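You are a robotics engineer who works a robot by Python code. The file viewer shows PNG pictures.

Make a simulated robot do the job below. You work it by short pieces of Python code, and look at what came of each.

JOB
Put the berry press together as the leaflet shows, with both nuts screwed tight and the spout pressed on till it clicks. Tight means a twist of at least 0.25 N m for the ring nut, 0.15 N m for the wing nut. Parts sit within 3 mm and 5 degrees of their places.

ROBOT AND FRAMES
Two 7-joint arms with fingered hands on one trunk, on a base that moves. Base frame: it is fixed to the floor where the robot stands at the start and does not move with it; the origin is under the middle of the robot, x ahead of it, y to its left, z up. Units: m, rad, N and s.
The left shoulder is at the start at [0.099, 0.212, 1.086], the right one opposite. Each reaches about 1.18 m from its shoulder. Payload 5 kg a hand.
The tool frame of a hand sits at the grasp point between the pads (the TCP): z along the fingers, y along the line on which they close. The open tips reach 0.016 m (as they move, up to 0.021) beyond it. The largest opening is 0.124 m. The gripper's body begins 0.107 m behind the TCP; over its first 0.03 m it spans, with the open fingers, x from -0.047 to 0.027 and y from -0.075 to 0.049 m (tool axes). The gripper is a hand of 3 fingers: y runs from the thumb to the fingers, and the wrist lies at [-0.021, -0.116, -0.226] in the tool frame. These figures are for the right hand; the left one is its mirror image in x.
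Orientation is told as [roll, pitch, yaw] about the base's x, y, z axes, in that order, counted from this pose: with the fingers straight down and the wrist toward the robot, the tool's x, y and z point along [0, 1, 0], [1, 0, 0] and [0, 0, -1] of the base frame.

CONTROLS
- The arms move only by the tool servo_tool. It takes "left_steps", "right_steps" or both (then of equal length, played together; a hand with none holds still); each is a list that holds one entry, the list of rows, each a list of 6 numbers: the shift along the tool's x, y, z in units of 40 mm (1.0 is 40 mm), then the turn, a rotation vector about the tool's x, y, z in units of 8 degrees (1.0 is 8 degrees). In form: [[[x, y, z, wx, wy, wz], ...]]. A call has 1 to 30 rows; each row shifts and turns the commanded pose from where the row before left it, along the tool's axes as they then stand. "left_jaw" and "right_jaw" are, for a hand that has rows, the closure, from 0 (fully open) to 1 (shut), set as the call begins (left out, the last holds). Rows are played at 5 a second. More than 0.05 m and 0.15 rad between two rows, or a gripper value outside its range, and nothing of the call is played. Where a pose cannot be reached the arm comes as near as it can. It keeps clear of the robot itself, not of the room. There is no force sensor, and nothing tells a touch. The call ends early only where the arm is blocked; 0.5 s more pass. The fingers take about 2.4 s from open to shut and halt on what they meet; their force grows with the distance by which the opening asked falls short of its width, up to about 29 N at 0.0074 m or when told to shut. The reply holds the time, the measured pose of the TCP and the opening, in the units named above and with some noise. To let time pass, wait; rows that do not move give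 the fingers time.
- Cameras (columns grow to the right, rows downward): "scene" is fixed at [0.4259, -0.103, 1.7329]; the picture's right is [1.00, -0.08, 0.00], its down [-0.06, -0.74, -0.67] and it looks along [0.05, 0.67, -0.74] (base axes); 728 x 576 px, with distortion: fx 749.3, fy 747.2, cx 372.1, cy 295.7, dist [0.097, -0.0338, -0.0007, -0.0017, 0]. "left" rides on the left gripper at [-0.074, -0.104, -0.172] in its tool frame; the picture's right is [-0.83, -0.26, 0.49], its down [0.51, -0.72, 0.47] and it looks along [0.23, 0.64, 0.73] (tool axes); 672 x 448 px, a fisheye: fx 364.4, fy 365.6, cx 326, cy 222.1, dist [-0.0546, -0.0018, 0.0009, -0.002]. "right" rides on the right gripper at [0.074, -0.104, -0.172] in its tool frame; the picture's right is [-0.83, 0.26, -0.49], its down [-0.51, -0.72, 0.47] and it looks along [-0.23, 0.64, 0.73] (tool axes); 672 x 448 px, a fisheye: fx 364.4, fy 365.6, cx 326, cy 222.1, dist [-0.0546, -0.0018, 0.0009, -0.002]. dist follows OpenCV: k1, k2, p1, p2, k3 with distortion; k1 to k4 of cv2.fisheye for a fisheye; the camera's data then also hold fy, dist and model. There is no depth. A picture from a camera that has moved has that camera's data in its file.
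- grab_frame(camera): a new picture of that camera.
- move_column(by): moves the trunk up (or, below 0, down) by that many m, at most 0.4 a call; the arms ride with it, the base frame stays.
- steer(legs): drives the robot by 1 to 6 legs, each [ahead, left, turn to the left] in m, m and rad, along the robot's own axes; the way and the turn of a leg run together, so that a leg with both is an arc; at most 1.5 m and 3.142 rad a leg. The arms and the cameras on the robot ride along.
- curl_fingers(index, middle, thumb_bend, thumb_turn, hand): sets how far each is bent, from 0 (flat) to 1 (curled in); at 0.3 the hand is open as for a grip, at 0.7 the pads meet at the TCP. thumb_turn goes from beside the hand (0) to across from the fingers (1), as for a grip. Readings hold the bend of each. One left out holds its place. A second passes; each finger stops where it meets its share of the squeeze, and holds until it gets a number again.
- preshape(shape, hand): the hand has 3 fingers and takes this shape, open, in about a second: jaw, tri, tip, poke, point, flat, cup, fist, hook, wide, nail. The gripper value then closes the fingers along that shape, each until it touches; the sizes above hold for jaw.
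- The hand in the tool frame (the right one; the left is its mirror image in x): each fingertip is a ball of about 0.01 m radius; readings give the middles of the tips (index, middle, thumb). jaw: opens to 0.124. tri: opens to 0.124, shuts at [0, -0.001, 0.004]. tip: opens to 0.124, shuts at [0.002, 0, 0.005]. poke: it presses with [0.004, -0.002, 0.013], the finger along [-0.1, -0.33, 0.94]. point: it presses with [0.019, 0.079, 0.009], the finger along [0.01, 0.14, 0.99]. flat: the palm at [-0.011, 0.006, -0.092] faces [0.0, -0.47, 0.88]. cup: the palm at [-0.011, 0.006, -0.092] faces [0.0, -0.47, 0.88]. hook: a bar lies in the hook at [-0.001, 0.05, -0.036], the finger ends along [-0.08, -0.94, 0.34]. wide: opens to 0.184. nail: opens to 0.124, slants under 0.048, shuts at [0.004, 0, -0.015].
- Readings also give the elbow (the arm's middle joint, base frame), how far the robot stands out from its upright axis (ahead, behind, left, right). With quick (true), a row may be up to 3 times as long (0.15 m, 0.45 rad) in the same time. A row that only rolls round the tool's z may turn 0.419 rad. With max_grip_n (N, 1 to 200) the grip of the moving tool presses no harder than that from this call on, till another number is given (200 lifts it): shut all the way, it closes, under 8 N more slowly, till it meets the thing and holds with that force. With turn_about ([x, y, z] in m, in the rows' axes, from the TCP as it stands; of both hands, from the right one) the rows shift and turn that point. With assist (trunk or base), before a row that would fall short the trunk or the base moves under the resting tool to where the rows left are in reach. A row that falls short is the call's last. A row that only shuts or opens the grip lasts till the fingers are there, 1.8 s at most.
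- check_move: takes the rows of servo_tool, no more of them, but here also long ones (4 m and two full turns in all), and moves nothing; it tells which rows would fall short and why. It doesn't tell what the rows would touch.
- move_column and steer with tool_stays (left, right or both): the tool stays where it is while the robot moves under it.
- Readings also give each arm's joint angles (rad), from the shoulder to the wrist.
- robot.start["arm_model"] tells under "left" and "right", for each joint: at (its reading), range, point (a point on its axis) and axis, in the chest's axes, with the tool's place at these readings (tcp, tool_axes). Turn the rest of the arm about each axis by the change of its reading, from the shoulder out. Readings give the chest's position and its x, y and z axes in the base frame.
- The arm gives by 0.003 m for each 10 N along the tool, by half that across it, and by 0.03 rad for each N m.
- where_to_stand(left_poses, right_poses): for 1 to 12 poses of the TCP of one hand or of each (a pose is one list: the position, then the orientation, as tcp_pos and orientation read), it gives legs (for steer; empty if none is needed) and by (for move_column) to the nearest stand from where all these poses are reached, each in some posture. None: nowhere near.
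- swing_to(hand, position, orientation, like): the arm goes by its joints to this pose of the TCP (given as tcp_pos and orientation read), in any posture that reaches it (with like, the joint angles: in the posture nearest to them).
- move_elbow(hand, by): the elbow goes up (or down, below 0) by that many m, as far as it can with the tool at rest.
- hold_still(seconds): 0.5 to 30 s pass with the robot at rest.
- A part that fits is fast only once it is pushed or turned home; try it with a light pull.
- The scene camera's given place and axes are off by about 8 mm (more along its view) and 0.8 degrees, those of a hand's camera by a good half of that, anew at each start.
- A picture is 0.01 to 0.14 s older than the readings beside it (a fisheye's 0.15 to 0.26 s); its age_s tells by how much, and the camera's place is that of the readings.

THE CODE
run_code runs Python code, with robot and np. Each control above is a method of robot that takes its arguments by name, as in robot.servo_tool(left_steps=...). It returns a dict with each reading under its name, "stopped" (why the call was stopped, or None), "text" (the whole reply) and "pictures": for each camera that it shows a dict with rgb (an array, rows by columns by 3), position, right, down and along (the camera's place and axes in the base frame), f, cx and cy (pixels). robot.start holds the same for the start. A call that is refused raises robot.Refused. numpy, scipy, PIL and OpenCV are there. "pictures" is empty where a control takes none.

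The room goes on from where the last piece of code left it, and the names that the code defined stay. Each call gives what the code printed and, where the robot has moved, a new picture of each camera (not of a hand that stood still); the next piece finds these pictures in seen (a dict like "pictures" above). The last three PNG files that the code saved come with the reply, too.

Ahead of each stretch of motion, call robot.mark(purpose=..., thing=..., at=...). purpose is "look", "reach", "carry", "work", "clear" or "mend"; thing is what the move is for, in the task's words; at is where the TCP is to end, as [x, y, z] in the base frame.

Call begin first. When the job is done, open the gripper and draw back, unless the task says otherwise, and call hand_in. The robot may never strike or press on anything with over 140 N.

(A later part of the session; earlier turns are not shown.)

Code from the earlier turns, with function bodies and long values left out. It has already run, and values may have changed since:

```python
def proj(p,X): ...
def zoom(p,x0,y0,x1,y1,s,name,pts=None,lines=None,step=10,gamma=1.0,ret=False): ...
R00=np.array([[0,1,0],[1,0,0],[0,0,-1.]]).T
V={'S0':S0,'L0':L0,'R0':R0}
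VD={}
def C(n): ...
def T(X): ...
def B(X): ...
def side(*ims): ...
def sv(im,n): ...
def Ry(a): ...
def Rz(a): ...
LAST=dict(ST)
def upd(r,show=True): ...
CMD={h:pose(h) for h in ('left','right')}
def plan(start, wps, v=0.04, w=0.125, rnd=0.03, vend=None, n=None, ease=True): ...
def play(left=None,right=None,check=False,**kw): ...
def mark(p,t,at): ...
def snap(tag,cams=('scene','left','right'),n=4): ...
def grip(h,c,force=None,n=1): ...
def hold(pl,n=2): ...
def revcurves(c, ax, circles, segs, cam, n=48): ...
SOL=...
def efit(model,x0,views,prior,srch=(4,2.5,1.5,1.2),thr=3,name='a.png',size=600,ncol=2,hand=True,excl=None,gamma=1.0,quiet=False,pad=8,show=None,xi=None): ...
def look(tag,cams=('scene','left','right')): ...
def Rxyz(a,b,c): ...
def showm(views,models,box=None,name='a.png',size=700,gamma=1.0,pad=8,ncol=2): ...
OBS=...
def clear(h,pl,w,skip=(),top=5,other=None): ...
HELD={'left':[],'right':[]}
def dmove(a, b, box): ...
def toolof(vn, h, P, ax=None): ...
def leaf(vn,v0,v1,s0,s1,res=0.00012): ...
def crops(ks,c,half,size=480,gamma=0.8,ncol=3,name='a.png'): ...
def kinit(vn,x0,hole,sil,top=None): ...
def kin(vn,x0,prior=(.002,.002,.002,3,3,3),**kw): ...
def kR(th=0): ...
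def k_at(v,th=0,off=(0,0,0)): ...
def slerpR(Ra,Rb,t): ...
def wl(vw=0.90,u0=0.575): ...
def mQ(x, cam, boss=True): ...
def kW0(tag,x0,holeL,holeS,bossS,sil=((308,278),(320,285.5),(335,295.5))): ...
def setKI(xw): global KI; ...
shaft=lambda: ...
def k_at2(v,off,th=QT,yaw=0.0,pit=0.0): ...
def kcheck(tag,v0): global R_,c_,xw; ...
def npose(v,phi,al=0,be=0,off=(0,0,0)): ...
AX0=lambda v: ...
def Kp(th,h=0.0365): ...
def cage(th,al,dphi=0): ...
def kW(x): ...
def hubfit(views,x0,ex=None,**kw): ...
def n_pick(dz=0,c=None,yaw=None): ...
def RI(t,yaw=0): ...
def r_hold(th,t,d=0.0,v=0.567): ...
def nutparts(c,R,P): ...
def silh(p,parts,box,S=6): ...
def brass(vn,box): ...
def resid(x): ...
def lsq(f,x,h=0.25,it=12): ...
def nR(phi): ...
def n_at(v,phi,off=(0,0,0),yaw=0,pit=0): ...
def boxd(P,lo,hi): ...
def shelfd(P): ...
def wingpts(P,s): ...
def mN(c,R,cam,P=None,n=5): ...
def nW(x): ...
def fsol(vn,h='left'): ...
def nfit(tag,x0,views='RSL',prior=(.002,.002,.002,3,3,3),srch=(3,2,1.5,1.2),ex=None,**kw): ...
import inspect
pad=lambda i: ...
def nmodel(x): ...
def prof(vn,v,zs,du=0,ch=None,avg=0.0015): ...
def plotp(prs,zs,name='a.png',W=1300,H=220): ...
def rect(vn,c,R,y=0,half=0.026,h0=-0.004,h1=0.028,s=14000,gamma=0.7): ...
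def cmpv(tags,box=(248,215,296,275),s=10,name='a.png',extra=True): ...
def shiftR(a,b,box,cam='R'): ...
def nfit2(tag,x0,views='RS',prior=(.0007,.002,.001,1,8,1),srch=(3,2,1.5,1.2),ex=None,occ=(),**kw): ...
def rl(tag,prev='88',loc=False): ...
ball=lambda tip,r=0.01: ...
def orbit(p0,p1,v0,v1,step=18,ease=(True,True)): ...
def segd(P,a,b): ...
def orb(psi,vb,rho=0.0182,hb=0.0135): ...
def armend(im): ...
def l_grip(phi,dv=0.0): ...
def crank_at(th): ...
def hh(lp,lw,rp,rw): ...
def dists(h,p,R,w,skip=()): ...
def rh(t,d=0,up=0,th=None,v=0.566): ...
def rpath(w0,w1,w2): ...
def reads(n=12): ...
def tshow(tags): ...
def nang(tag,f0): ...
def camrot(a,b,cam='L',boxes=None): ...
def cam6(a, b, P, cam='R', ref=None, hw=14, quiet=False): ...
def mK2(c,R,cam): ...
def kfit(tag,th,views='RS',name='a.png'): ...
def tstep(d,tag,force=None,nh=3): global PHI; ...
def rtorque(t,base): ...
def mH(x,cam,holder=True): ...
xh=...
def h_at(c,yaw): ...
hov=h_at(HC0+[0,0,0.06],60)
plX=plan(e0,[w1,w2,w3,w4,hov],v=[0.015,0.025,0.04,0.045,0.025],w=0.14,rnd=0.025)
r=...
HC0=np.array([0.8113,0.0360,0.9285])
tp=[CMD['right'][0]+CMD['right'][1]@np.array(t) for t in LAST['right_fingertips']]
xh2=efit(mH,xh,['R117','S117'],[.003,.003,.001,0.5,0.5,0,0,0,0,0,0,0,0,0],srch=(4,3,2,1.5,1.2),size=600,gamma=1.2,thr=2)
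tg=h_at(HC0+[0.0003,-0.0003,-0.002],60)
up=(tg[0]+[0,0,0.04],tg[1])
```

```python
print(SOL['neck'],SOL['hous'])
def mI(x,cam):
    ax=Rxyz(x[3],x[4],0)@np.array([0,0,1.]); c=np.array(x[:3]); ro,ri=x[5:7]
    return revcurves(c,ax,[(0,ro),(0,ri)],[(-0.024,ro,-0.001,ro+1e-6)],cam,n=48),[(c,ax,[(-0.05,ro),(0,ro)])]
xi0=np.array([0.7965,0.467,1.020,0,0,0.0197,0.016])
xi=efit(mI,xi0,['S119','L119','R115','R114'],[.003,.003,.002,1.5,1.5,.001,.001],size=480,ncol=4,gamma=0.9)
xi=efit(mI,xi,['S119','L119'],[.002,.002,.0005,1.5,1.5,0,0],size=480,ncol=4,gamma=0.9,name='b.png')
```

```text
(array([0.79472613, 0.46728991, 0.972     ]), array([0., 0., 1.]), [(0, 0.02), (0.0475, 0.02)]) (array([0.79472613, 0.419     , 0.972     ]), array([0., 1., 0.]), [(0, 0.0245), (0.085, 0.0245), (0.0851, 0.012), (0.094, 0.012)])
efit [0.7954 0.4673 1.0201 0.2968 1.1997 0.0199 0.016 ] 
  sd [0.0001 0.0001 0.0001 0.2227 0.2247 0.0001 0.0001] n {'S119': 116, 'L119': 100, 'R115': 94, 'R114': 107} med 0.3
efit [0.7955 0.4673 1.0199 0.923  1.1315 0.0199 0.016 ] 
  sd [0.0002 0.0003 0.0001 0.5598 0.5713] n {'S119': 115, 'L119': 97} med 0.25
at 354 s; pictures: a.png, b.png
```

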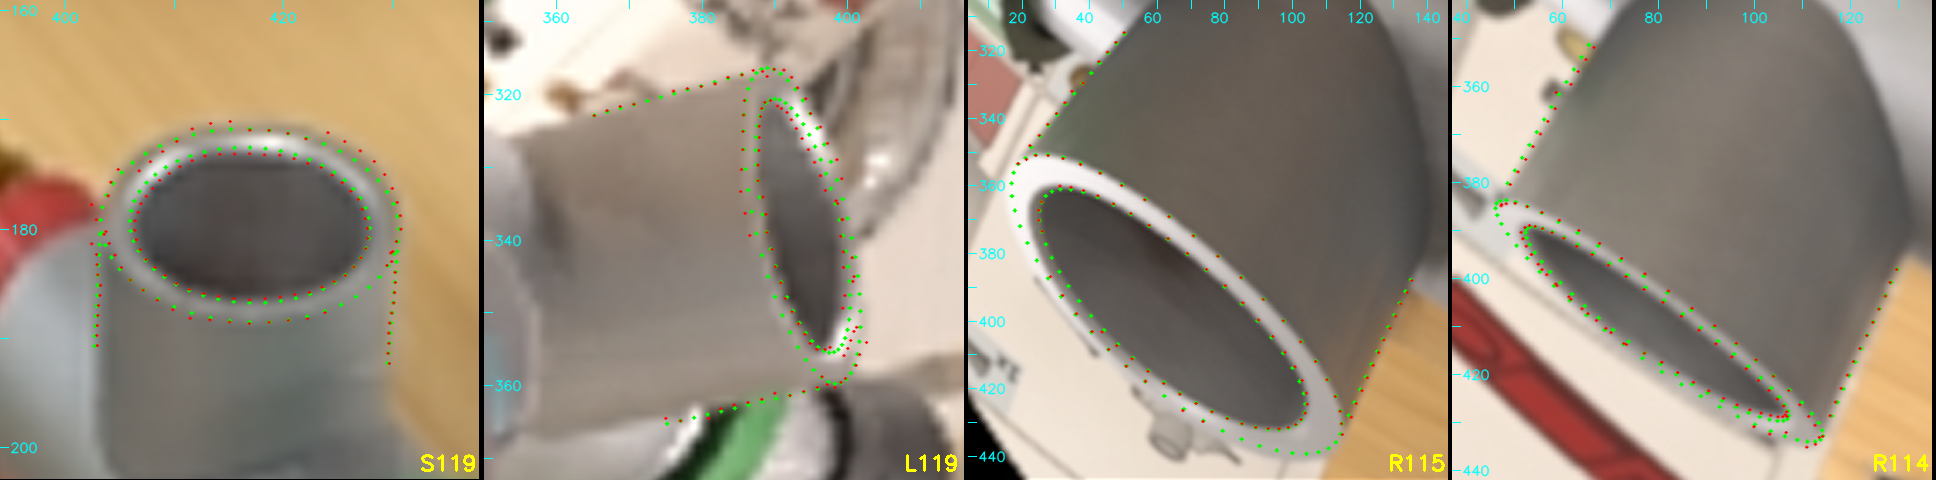

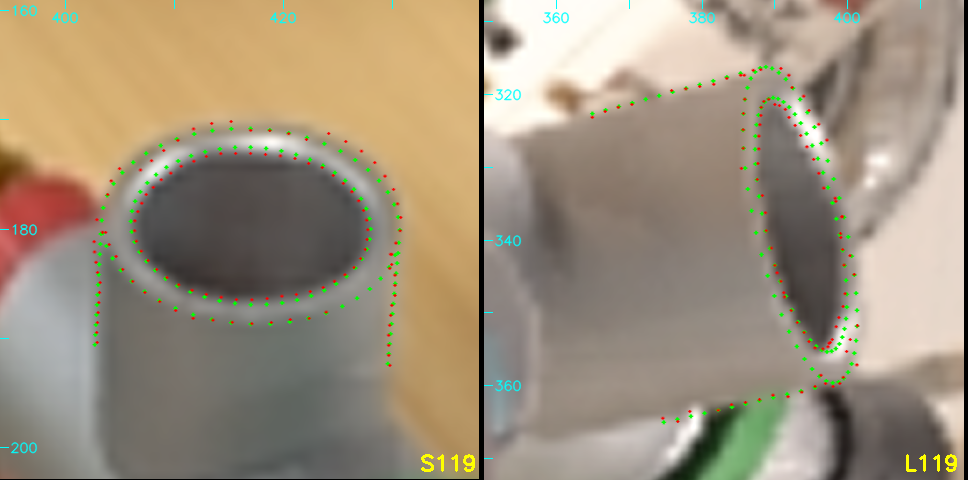

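```python
GH=np.array([-0.0018,0,-0.0055]); IN=np.array([0.7955,0.4673,1.020])
tg=h_at(IN+[0,0,0.104],60)
pl=plan(CMD['right'],[h_at([0.809,0.075,1.05],60),h_at([0.802,0.24,1.135],60),h_at([0.7965,0.44,1.14],60),tg],v=[0.03,0.036,0.034,0.012],rnd=0.04)
HELD['right']=[(np.array([-0.002,0,z]),r_) for z,r_ in ((0.075,0.017),(0.055,0.022),(0.03,0.035))]
del OBS['hopper']
clear('right',pl,0.116); r=play(right=pl,check=True)
if 'every row is in reach' in r['text']:
    mark('carry','hopper',tg[0])
    play(right=hold(pl,2)); print(LAST['right_fingertips'],shiftR('119','119',(232,200,330,380)))
    look('120'); print(shiftR('119','120',(255,215,330,350)))
    crops(['L120','S120','R120'],IN+[0,0,0.04],0.075,size=640,gamma=1.0)
```

```text
clear(18 rows): ['neck 7mm held@17', 'hous 30mm held@17', 'ring 38mm held@15', 'sieve 47mm held@13', 'table 51mm held@0'] joint margin 0.52 j 2
every row is in reach
right fingertips at the last pose, as now bent (base frame): [[0.55, 0.808, 1.115], [0.573, 0.802, 1.114], [0.54, 0.673, 1.115]]
right t= 357.9 p [0.7955 0.4668 1.1206] rpy [ 0.11 -0.11 59.68] w 0.1115 q [ 1.81  0.12 -1.07  1.34  1.22 -1.32  0.05] elb [0.54 0.01 1.18]
   err mm [ 1.6 -1.4  2.1] deg [ 0.16  0.04 -0.32]
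[[0.0084, 0.0662, 0.0054], [-0.0162, 0.064, 0.0051], [0.0016, -0.0661, 0.0034]] [-0.  0.  1.]
L120 pts 21 edges 164 shift(table) mm [-2.5 -3.7 -1.7] rot mrad [ 9.9 -2.1  0.8] med 0.55
R120 pts 6 edges 111 shift(table) mm [-0.5  0.2  0.6] rot mrad [ 0.5 -0.9 -1.6] med 0.24
[-0.18 -2.65  1.14]
L120 origin [332. 220.] scale 3
S120 origin [365. 105.] scale 6
R120 origin [185. 212.] scale 3
at 358 s; pictures: scene, right, a.png
```

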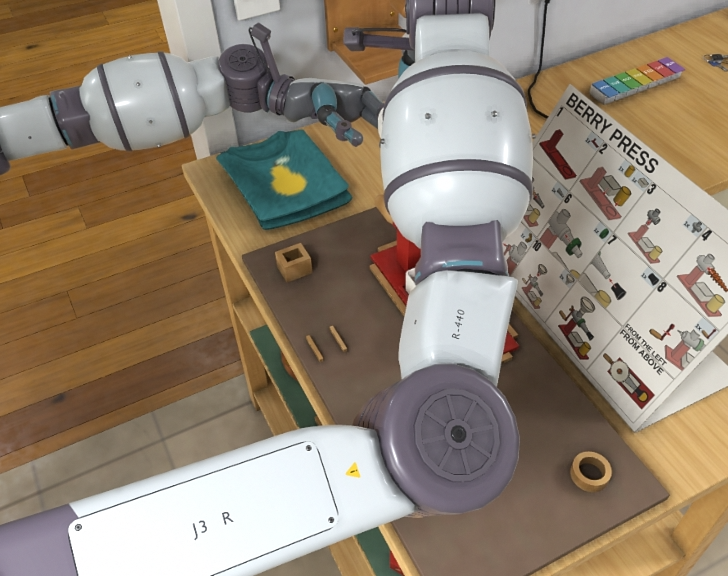

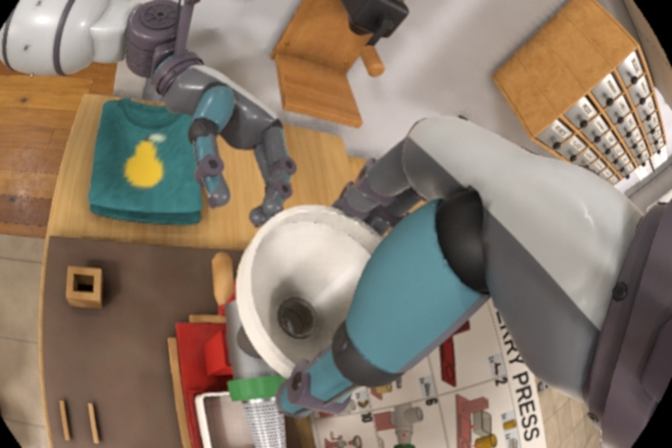

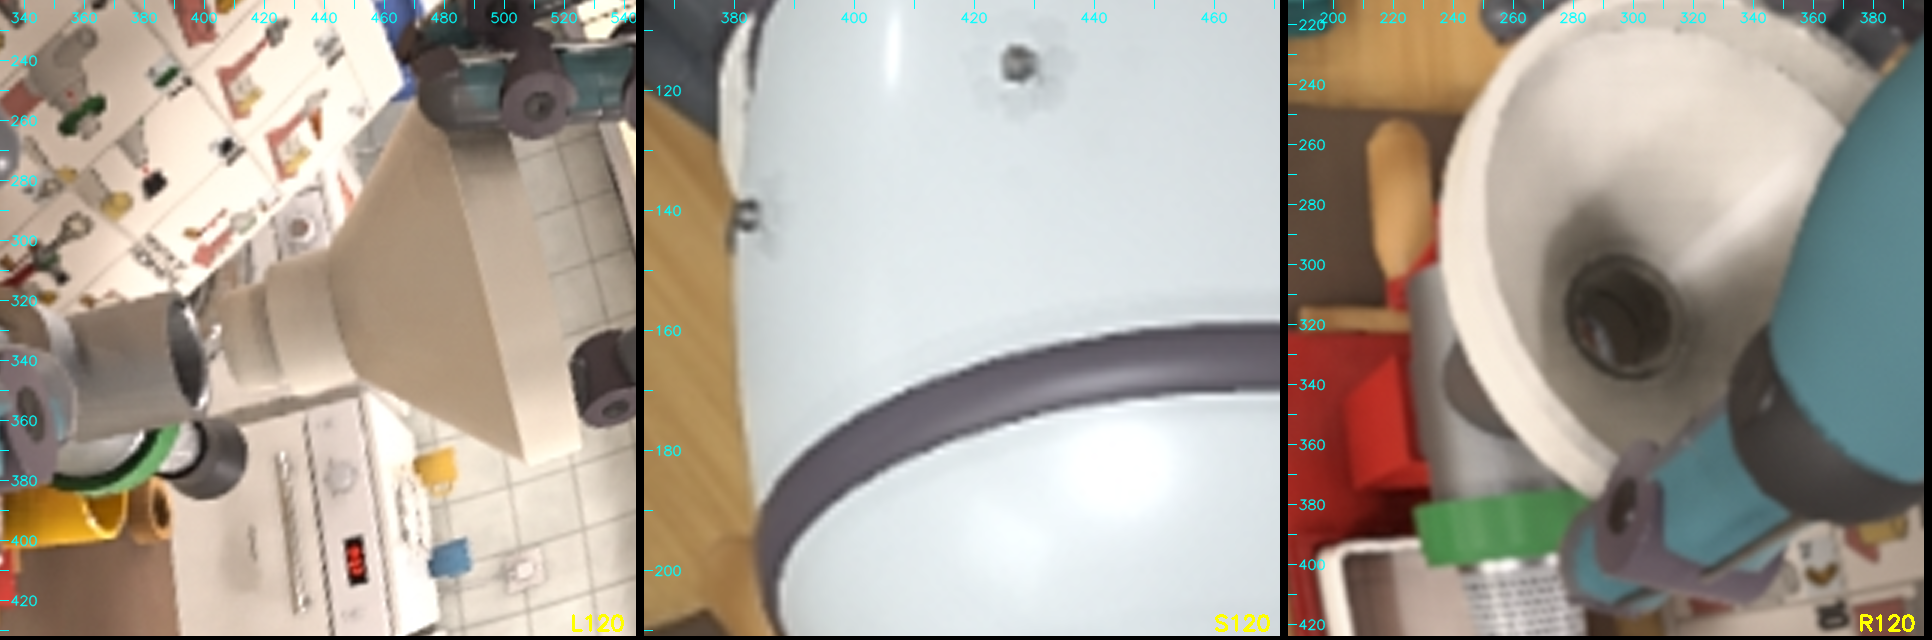

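```python
def mH2(x,cam):
    ax=Rxyz(x[3],x[4],0)@np.array([0,0,1.]); c=np.array(x[:3]); R,b,rc,d1,d2,rs,d3,ri,di,wl=x[5:15]
    cs=[(0,R),(-b,R),(-d1,rc),(-d2,rc),(-d3,rs-0.001)]
    cur=revcurves(c,ax,cs,[(-b,R,0,R+1e-6),(-d1,rc,-b,R),(-d2,rc,-d1,rc+1e-6),(-d3+0.002,rs,-d2,rs+1e-6)],cam,n=48)
    sol=[(c,ax,[(-d3,rs-0.001),(-d3+0.002,rs),(-d2-1e-4,rs),(-d2,rc),(-d1,rc),(-b,R),(0,R)])]
    return cur,sol
x0=np.r_[IN+[0,0,0.104],0,0,0.058,0.0148,0.0203,0.0566,0.0743,0.0152,0.091,0,0,0]
xp=efit(mH2,x0,['L120','R120'],[.003,.003,.003,1.5,1.5,.0003,.001,.001,.002,.002,.001,.003,0,0,0],srch=(4,3,2,1.5,1.2),size=800,gamma=1.2,thr=2,excl={'L120':[(470,230,560,265)]})
xi2=efit(mI,xi,['L120'],[.002,.0003,.001,0.5,1.5,0,0],size=500,gamma=0.9,name='b.png')
axp=Rxyz(xp[3],xp[4],0)@np.array([0,0,1.]); tipc=xp[:3]-axp*xp[11]; print('spigot end',tipc,'minus inlet',((tipc-xi2[:3])*1000).round(1))
showm(['R120'],[lambda cam:mI(xi,cam),lambda cam:(revcurves(SOL['ring'][0],SOL['ring'][1],SOL['ring'][2],[],cam),[]),lambda cam:(revcurves(IN,[0,0,1.],[(-0.024,0.0199),(-0.035,0.0199)],[],cam),[])],name='c.png',size=800,gamma=0.8,pad=20)
```

```text
efit [ 0.7964  0.4665  1.1252 -1.8264  0.0203  0.0578  0.0152  0.0207  0.0571  0.075   0.0143  0.0917  0.      0.      0.    ] 
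  sd [0.0003 0.0003 0.0005 0.4895 0.3465 0.0002 0.0003 0.0003 0.0005 0.0005 0.0003 0.0007] n {'L120': 156, 'R120': 36} med 0.21
efit [0.7953 0.4673 1.0199 0.9168 0.7126 0.0199 0.016 ] 
  sd [0.0002 0.0003 0.0002 0.4055 0.6157] n {'L120': 92} med 0.23
spigot end [0.79641251 0.46353003 1.03354832] minus inlet [ 1.1 -3.8 13.6]
at 358 s; pictures: a.png, b.png, c.png
```

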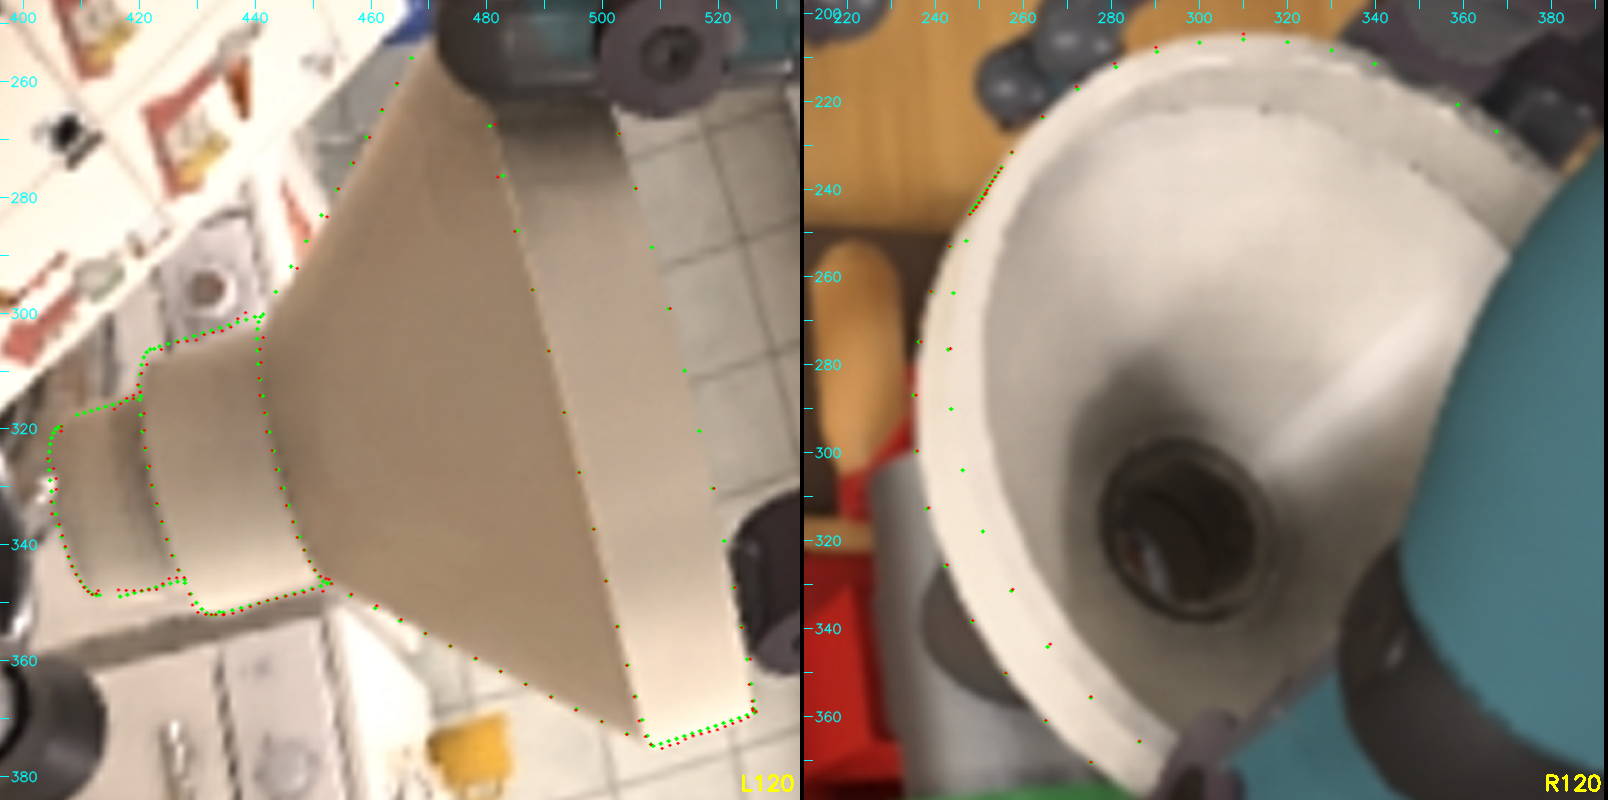

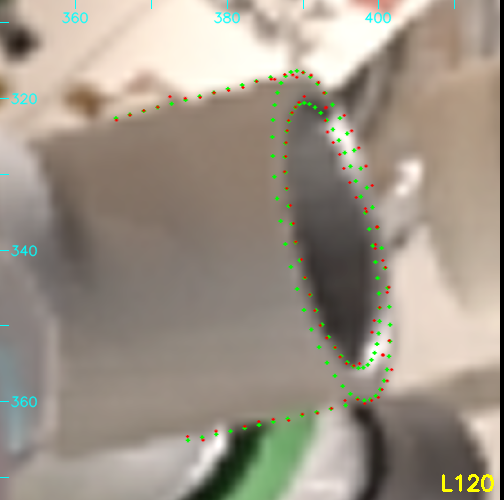

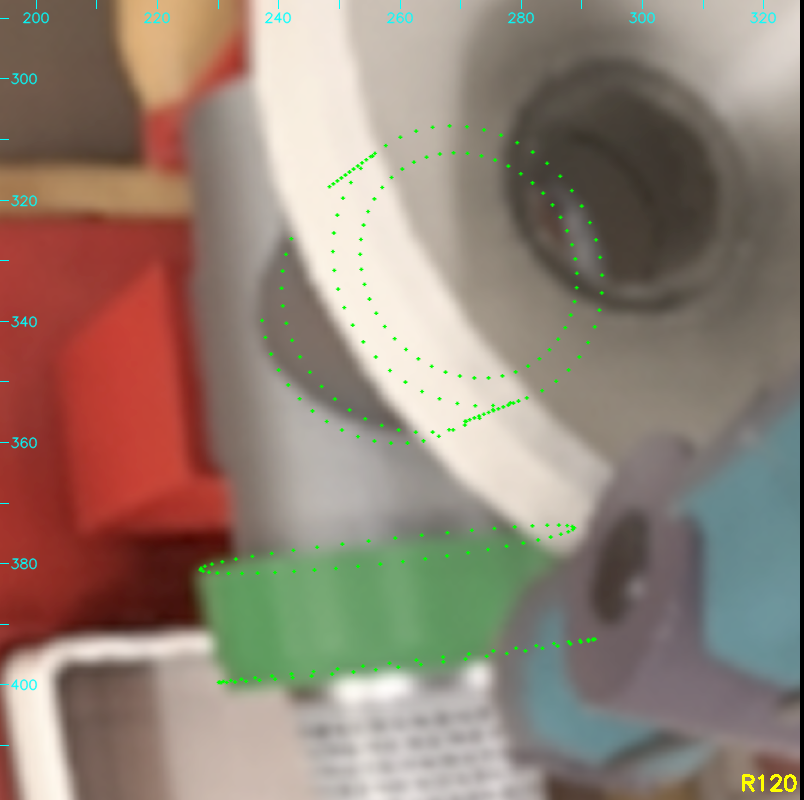

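```python
ims=[]
for k in ('R118','R119','R120'):
    p=dict(V[k]); a=p['rgb'].astype(float); box=a[290:345,270:325]; p['rgb']=np.clip((a-box.min())/(np.percentile(box,80)-box.min())*255,0,255).astype(np.uint8)
    ims.append(zoom(p,270,290,325,345,12,0,ret=True,gamma=0.7))
sv(side(*ims),'a.png')
for a,b in (('118','119'),('119','120')):
    print(a,b,'rim top',dmove('R'+a,'R'+b,(275,208,330,228)),'rim left',dmove('R'+a,'R'+b,(240,270,262,310)),'hole',dmove('R'+a,'R'+b,(272,292,322,344)))
for k in ('R118','R120'):
    c=T(C('R120')['position']); 
for d in (0,0.057,0.075,0.092):
    P0=IN+[0,0,0.105-d]; print(d,proj(C('R120'),B(P0)).round(1),[(proj(C('R120'),B(P0+e))-proj(C('R120'),B(P0)))[0].round(2) for e in np.eye(3)*0.001])
```

```text
118 119 rim top [0.06 0.5  0.98] rim left [-0.44  0.82  0.99] hole [ 1.01 -0.18  0.93]
119 120 rim top [-0.86  0.52  0.94] rim left [1.32 0.12 0.97] hole [-0.15 -3.9   0.84]
0 [[336.6 289. ]] [array([ 1.44, -0.03]), array([-0.34, -1.6 ]), array([ 0.87, -0.58])]
0.057 [[295.8 315.4]] [array([ 1.26, -0.06]), array([-0.23, -1.34]), array([ 0.59, -0.37])]
0.075 [[285.8 321.7]] [array([ 1.2 , -0.06]), array([-0.21, -1.26]), array([ 0.52, -0.33])]
0.092 [[277.4 326.9]] [array([ 1.15, -0.06]), array([-0.19, -1.2 ]), array([ 0.47, -0.29])]
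at 358 s; pictures: a.png
```

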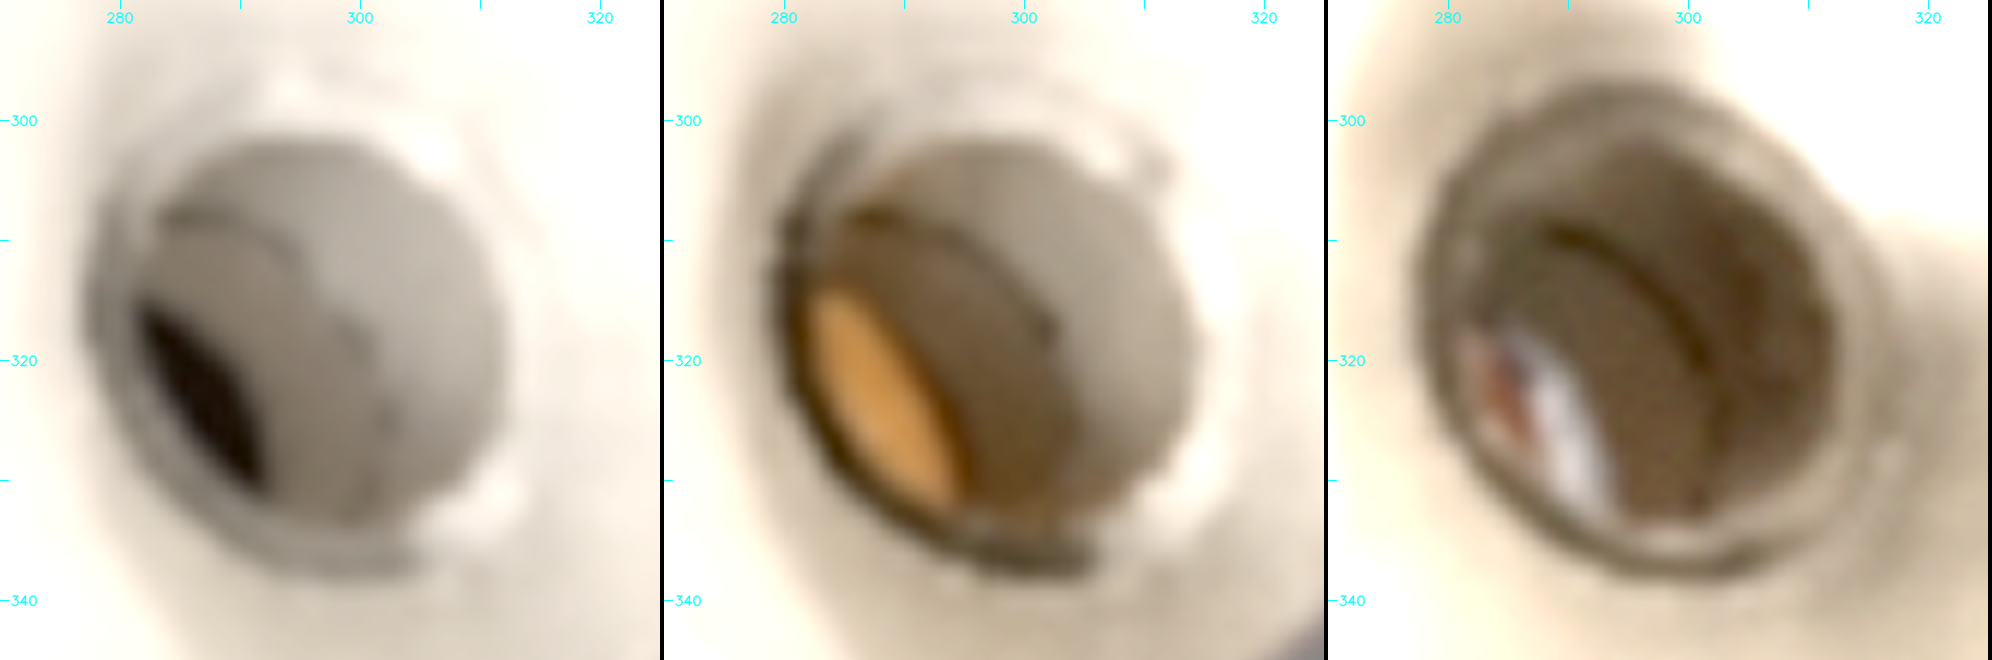

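```python
HO=np.array([-0.0011,0.0014,0])
a=h_at(IN+HO+[0,0,0.096],60); tg=h_at(IN+HO+[0,0,0.0845],60)
mark('carry','hopper',tg[0])
play(right=hold(plan(CMD['right'],[a,tg],v=[0.004,0.003],rnd=0.002),2)); print(LAST['right_fingertips'])
look('121',('left','right'))
print('rim top',dmove('R120','R121',(275,208,330,228)),'rim left',dmove('R120','R121',(240,270,262,310)),'hole',dmove('R120','R121',(272,292,322,344)),'inlet L',dmove('L120','L121',(352,318,384,368)))
xq2=efit(mH2,np.r_[IN+[0,0,0.0855],0,0,xp[5:]],['L121','R121'],[.002,.002,.003,1,1,0,0,0,0,0,0,0,0,0,0],srch=(3,2,1.5,1.2),size=800,gamma=1.2,thr=2,excl={'L121':[(450,230,560,272),(0,0,402,448)]})
sv(side(zoom(V['L120'],360,290,450,380,8,0,ret=True,gamma=1.0),zoom(V['L121'],360,290,450,380,8,0,ret=True,gamma=1.0)),'b.png')
```

```text
right t= 360.0 p [0.7949 0.4679 1.0996] rpy [ 0.11 -0.11 59.68] w 0.1115 q [ 1.78  0.13 -1.08  1.35  1.2  -1.3   0.05] elb [0.53 0.   1.17]
   err mm [ 2.1 -1.7  0.6] deg [ 0.16  0.04 -0.32]
[[0.0084, 0.0662, 0.0054], [-0.0162, 0.064, 0.0051], [0.0016, -0.0661, 0.0034]]
L121 pts 20 edges 107 shift(table) mm [ 1.2 -1.1 -1.6] rot mrad [2.1 0.3 1.7] med 0.42
R121 pts 6 edges 96 shift(table) mm [ 0.7 -0.4  0.9] rot mrad [0.6 0.  1.9] med 0.38
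rim top [0.07 0.09 0.99] rim left [-0.    0.21  1.  ] hole [0.08 0.47 0.99] inlet L [-0.04 -0.04  0.99]
efit [ 0.7961  0.4688  1.105  -0.7393 -0.2235  0.0578  0.0152  0.0207  0.0571  0.075   0.0143  0.0917  0.      0.      0.    ] 
  sd [0.0001 0.0002 0.0002 0.2262 0.1917] n {'L121': 108, 'R121': 40} med 0.22
at 360 s; pictures: scene, right, a.png, b.png
```

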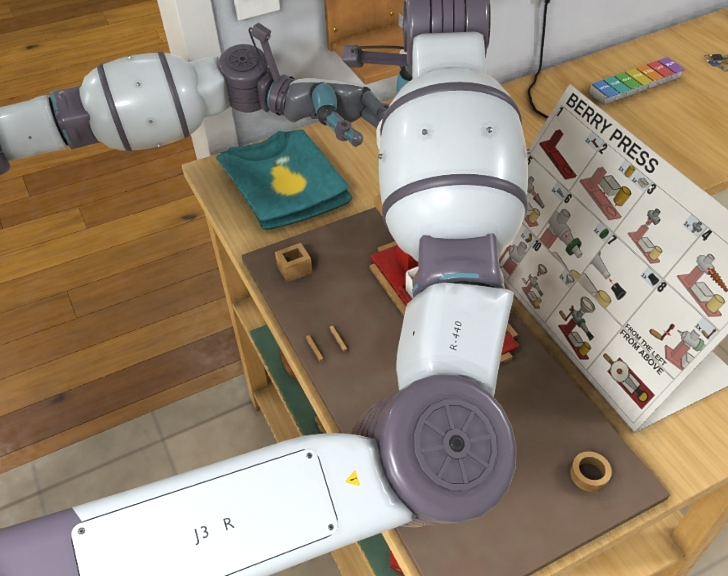

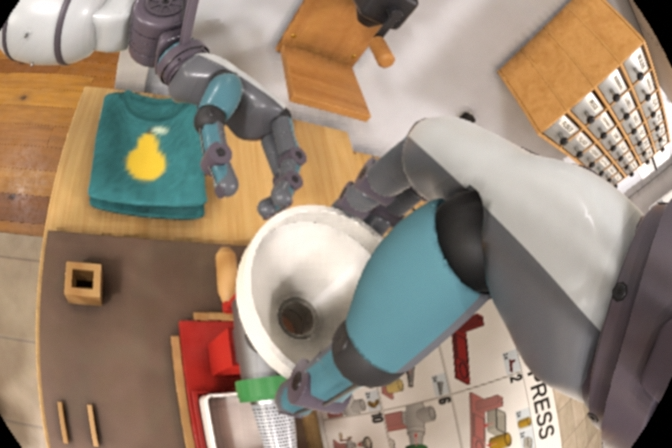

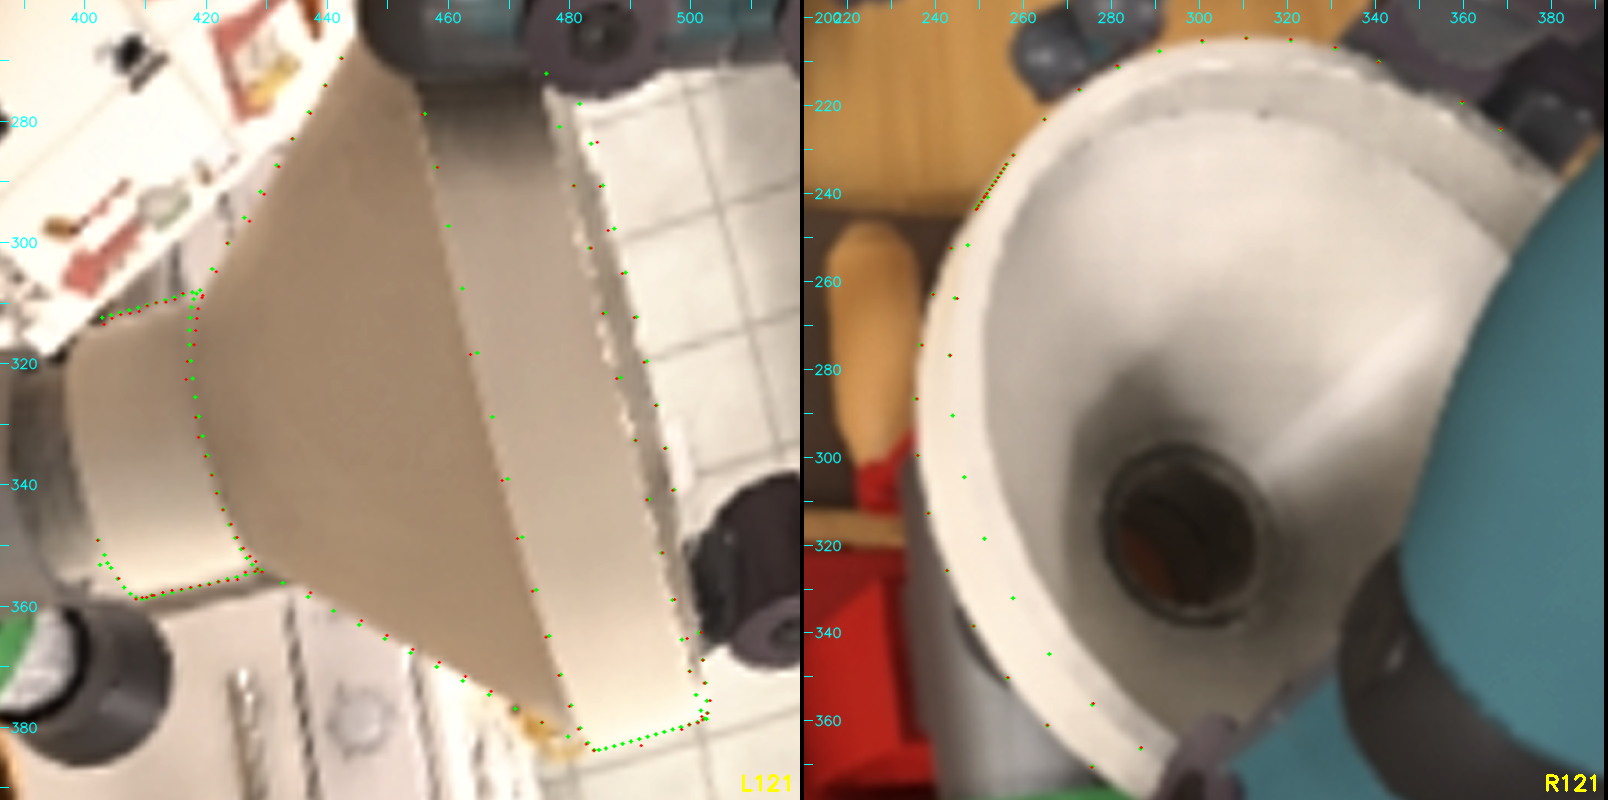

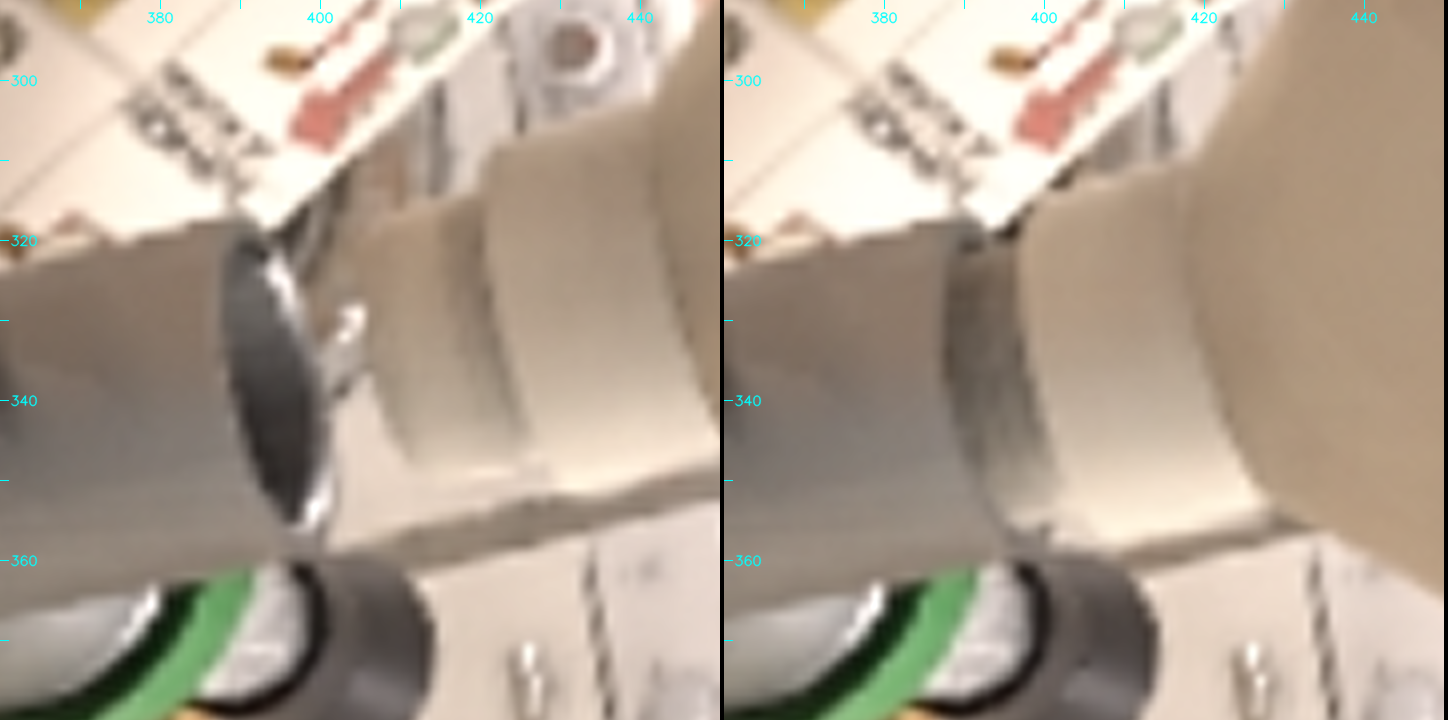

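```python
tg=h_at(IN+HO+[0,0,0.0725],60)
mark('carry','hopper',tg[0])
play(right=hold(plan(CMD['right'],[tg],v=0.003),2)); print(LAST['right_fingertips'])
def ll(tag,prev='120'):
    snap(tag)
    for k in ('position','right','down','along'): V['L'+tag][k]=V['L'+prev][k]
    VD['L'+tag]=VD['L'+prev].copy()
ll('122')
print('rim top',dmove('R121','R122',(275,208,330,228)),'rim left',dmove('R121','R122',(240,270,262,310)),'hole',dmove('R121','R122',(272,292,322,344)),'inlet L',dmove('L121','L122',(352,318,380,368)))
xq2=efit(mH2,np.r_[IN+[0,0,0.075],0,0,xp[5:]],['L122'],[.002,.0005,.003,0.5,1,0,0,0,0,0,0,0,0,0,0],srch=(3,2,1.5,1.2),size=800,gamma=1.2,thr=2,excl={'L122':[(436,230,560,278),(0,0,394,448)]})
sv(side(zoom(V['L121'],360,290,450,380,8,0,ret=True,gamma=1.0),zoom(V['L122'],360,290,450,380,8,0,ret=True,gamma=1.0)),'b.png')
```

```text
right t= 361.7 p [0.7941 0.4676 1.0894] rpy [ 0.06 -0.46 59.79] w 0.1116 q [ 1.78  0.13 -1.1   1.35  1.2  -1.28  0.05] elb [0.53 0.   1.17]
   err mm [ 1.3 -2.   2.4] deg [ 0.43 -0.18 -0.21]
[[0.0081, 0.0664, 0.0052], [-0.0162, 0.064, 0.0051], [0.0016, -0.0661, 0.0034]]
rim top [-0.7  -0.3   0.98] rim left [ 0.4  -0.44  1.  ] hole [0.35 0.06 1.  ] inlet L [-0.22 -0.2   0.99]
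efit [ 0.7941  0.4672  1.0955 -0.1811 -0.7268  0.0578  0.0152  0.0207  0.0571  0.075   0.0143  0.0917  0.      0.      0.    ] 
  sd [0.0003 0.0005 0.0002 0.2346 0.2487] n {'L122': 107} med 0.3
at 362 s; pictures: scene, right, a.png, b.png
```

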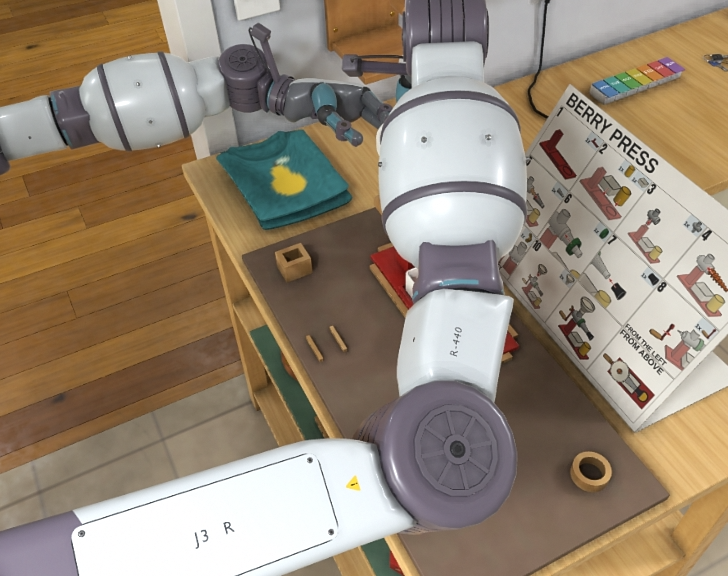

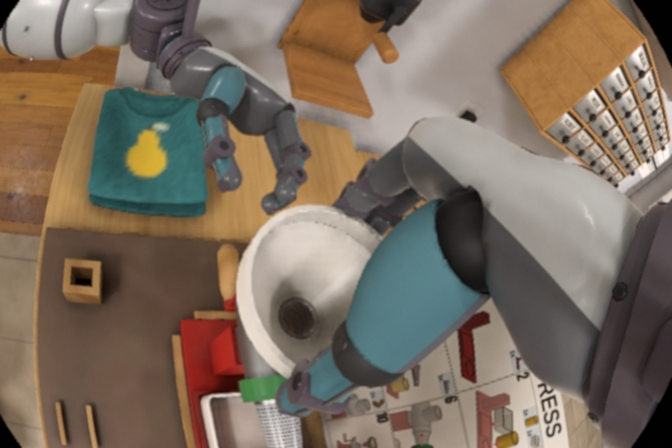

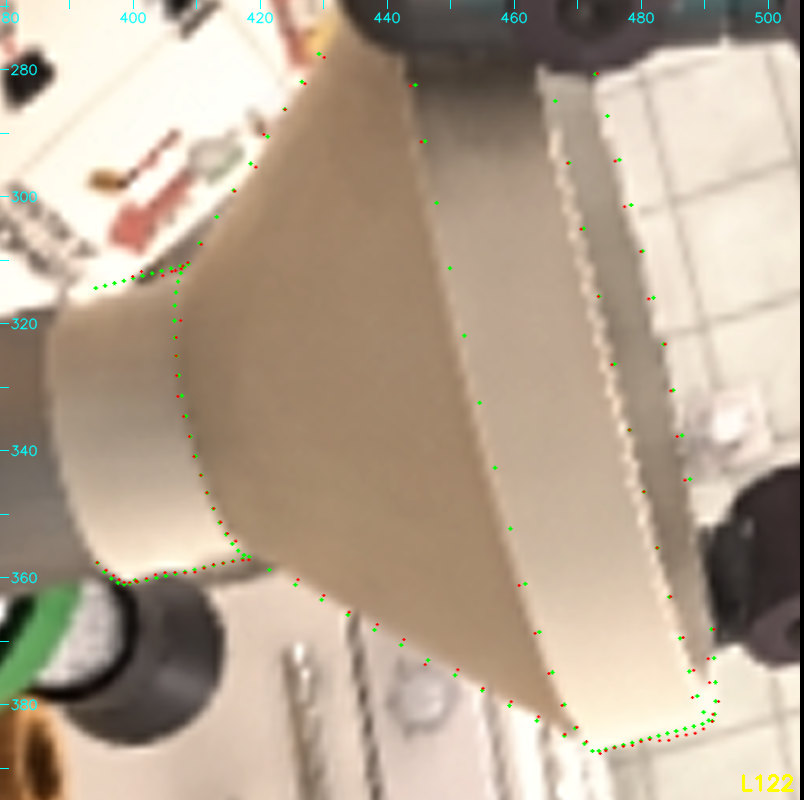

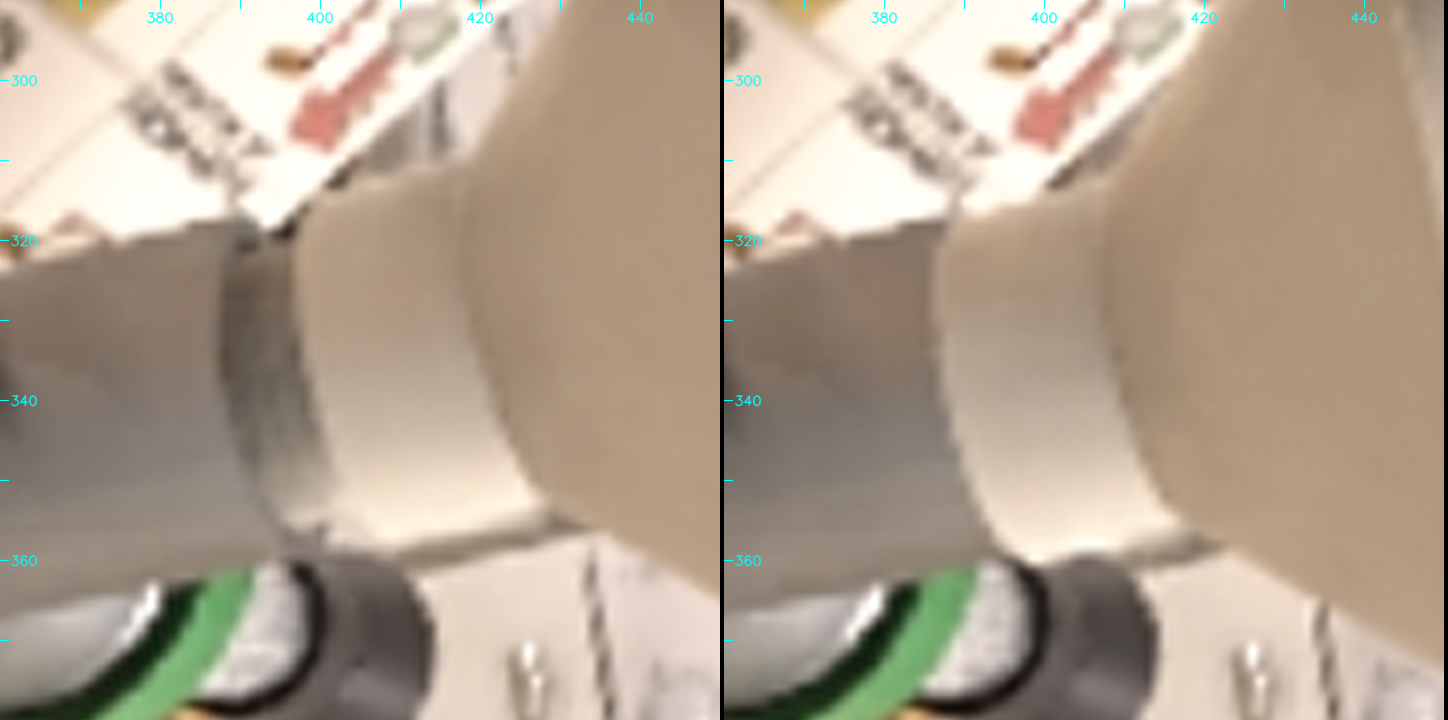

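```python
HELD['right']=[]
OBS['hopper']=(IN+[0,0,0.0755],np.array([0,0,1.]),[(-0.075,0.021),(-0.057,0.021),(-0.015,0.058),(0,0.058)])
p0,R0_=CMD['right']
RF_=(np.array([0.66,0.13,1.12]),Rz(62)@Ry(-12)@R00)
plR=plan(CMD['right'],[(p0+[0,0,0.045],R0_),(p0+[-0.04,-0.08,0.06],R0_),RF_],v=[0.015,0.03,0.04],rnd=0.025)
LF_=(np.array([0.68,0.63,1.07]),Rz(10)@CMD['left'][1])
plL=[CMD['left']]*4+plan(CMD['left'],[LF_],v=0.02)
clear('right',plR,0.155); clear('left',plL,0.06); r=play(left=plL,right=plR,check=True)
if 'every row is in reach' in r['text'] and 'short' not in r['text']:
    mark('clear','hopper',RF_[0])
    play(right=[CMD['right']],right_jaw=0.15); print(LAST['right_fingertips'])
    ll('123')
    print('hopper in L',dmove('L122','L123',(392,300,470,390)))
    if LAST['right_gripper_width']>0.14:
        play(left=plL,right=hold(plR,1),left_jaw=0.45)
        look('124')
```

```text
clear(14 rows): ['hopper 13mm index@0', 'arm 59mm index@0', 'neck 86mm thumb@0', 'ring 90mm thumb@0', 'hous 94mm thumb@0'] joint margin 0.48 j 4
clear(12 rows): ['wall 33mm wrist@7', 'stud 45mm middle@0', 'hub 53mm middle@0', 'carm 59mm middle@0', 'arm 65mm index@4'] joint margin 0.26 j 5
every row is in reach
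left fingertips at the last pose, as now bent (base frame): [[0.406, 0.855, 1.07], [0.402, 0.852, 1.047], [0.359, 0.826, 1.076]]
right fingertips at the last pose, as now bent (base frame): [[0.556, 0.444, 1.129], [0.579, 0.439, 1.128], [0.551, 0.313, 1.102]]
right t= 363.4 p [0.7948 0.4683 1.0878] rpy [ 0.17 -0.17 59.91] w 0.1562 q [ 1.78  0.13 -1.1   1.35  1.2  -1.28  0.05] elb [0.53 0.   1.17]
   err mm [ 1.9 -1.3  0.8] deg [ 0.23  0.06 -0.09]
[[0.0073, 0.0878, -0.0068], [-0.0162, 0.0883, -0.0062], [-0.0004, -0.0876, -0.0068]]
hopper in L [ 0.02 -0.    0.99]
left t= 366.7 p [0.6802 0.6292 1.0686] rpy [-90.24  13.98   9.66] w 0.0654 q [ 0.35  1.18  0.02  1.82  2.44 -0.56  0.48] elb [0.09 0.9  1.08]
   err mm [ 0.2 -0.8 -1.4] deg [-0.23 -0.06  0.22]
right t= 366.7 p [0.6608 0.1283 1.1192] rpy [ -0.11 -12.38  61.91] w 0.1559 q [ 1.46  0.9  -0.76  2.04  1.52 -1.18 -0.12] elb [ 0.34 -0.33  1.12]
   err mm [ 0.8 -1.7 -0.8] deg [ 0.28 -0.28 -0.11]
L124 pts 12 edges 67 shift(table) mm [-2.3 -0.3 -0.8] rot mrad [ 5.5 -0.4  0. ] med 0.42
R124 pts 8 edges 194 shift(table) mm [-0.4 -1.7  2.5] rot mrad [-0.2  0.4  0.4] med 0.42
at 367 s; pictures: scene, right, left
```

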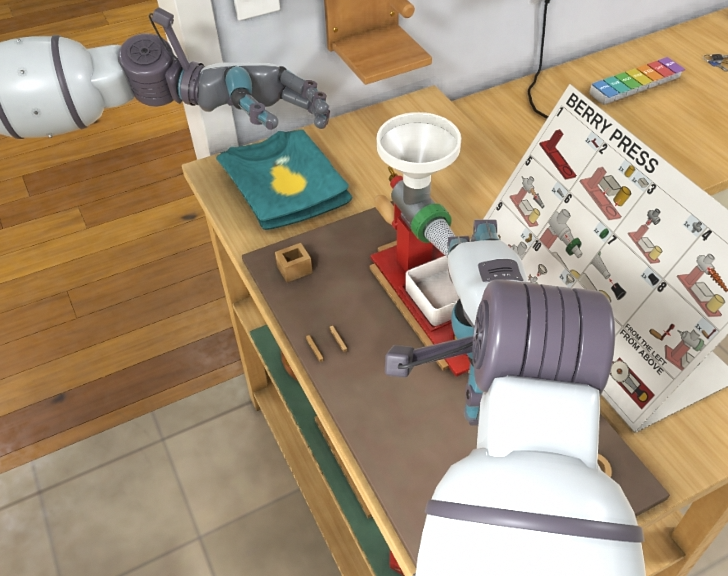

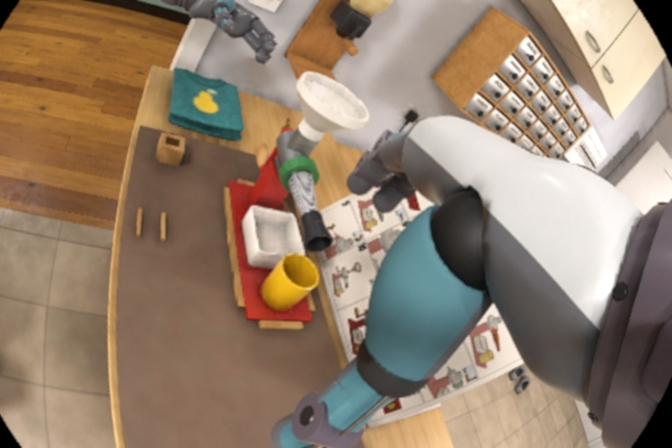

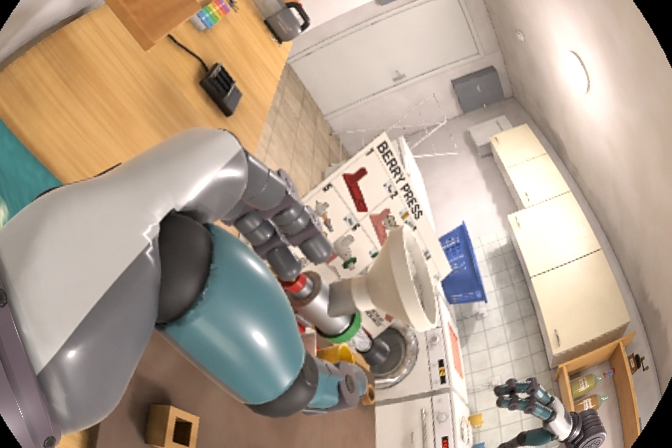

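```python
xf=efit(mH2,np.r_[IN+[0,0,0.0755],0,0,xp[5:]],['S124','R124','L124'],[.002,.002,.003,1.5,1.5,0,0,0,0,0,0,0,0,0,0],srch=(3,2,1.5,1.2),size=500,ncol=3,gamma=1.1,thr=2,name='a.png')
axf=Rxyz(xf[3],xf[4],0)@np.array([0,0,1.]); print('collar foot minus inlet top, mm',((xf[:3]-axf*xf[9]-xi[:3])*1000).round(1))
for t in ('119','124'):
    print(t,*[(nm,shiftR('92',t,b,'S')[:2]) for nm,b in (('ring',(410,200,448,228)),('tray',(403,262,440,320)),('base',(368,245,400,290)))])
print('119 spout',shiftR('92','119',(450,250,492,292),'S'),'cup',shiftR('92','119',(452,292,502,358),'S'))
S0=robot.start['pictures']['scene']['rgb']
sv(np.vstack([side(S0,V['S124']['rgb'])]),'b.png')
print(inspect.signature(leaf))
sv(side(zoom(V['R124'],215,60,385,340,3,0,ret=True),zoom(V['R116'],290,40,500,320,3,0,ret=True),zoom(V['S119'],355,150,530,390,3.5,0,ret=True)),'c.png')
```

```text
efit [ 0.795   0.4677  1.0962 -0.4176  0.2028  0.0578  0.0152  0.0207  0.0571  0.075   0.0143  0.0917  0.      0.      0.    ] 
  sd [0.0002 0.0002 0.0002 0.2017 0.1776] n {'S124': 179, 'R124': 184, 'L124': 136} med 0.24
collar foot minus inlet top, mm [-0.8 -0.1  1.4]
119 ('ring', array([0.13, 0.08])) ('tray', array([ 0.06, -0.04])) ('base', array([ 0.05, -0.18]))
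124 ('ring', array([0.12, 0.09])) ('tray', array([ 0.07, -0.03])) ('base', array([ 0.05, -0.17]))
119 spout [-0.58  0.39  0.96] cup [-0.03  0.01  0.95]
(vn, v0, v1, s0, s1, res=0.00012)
at 367 s; pictures: a.png, b.png, c.png
```

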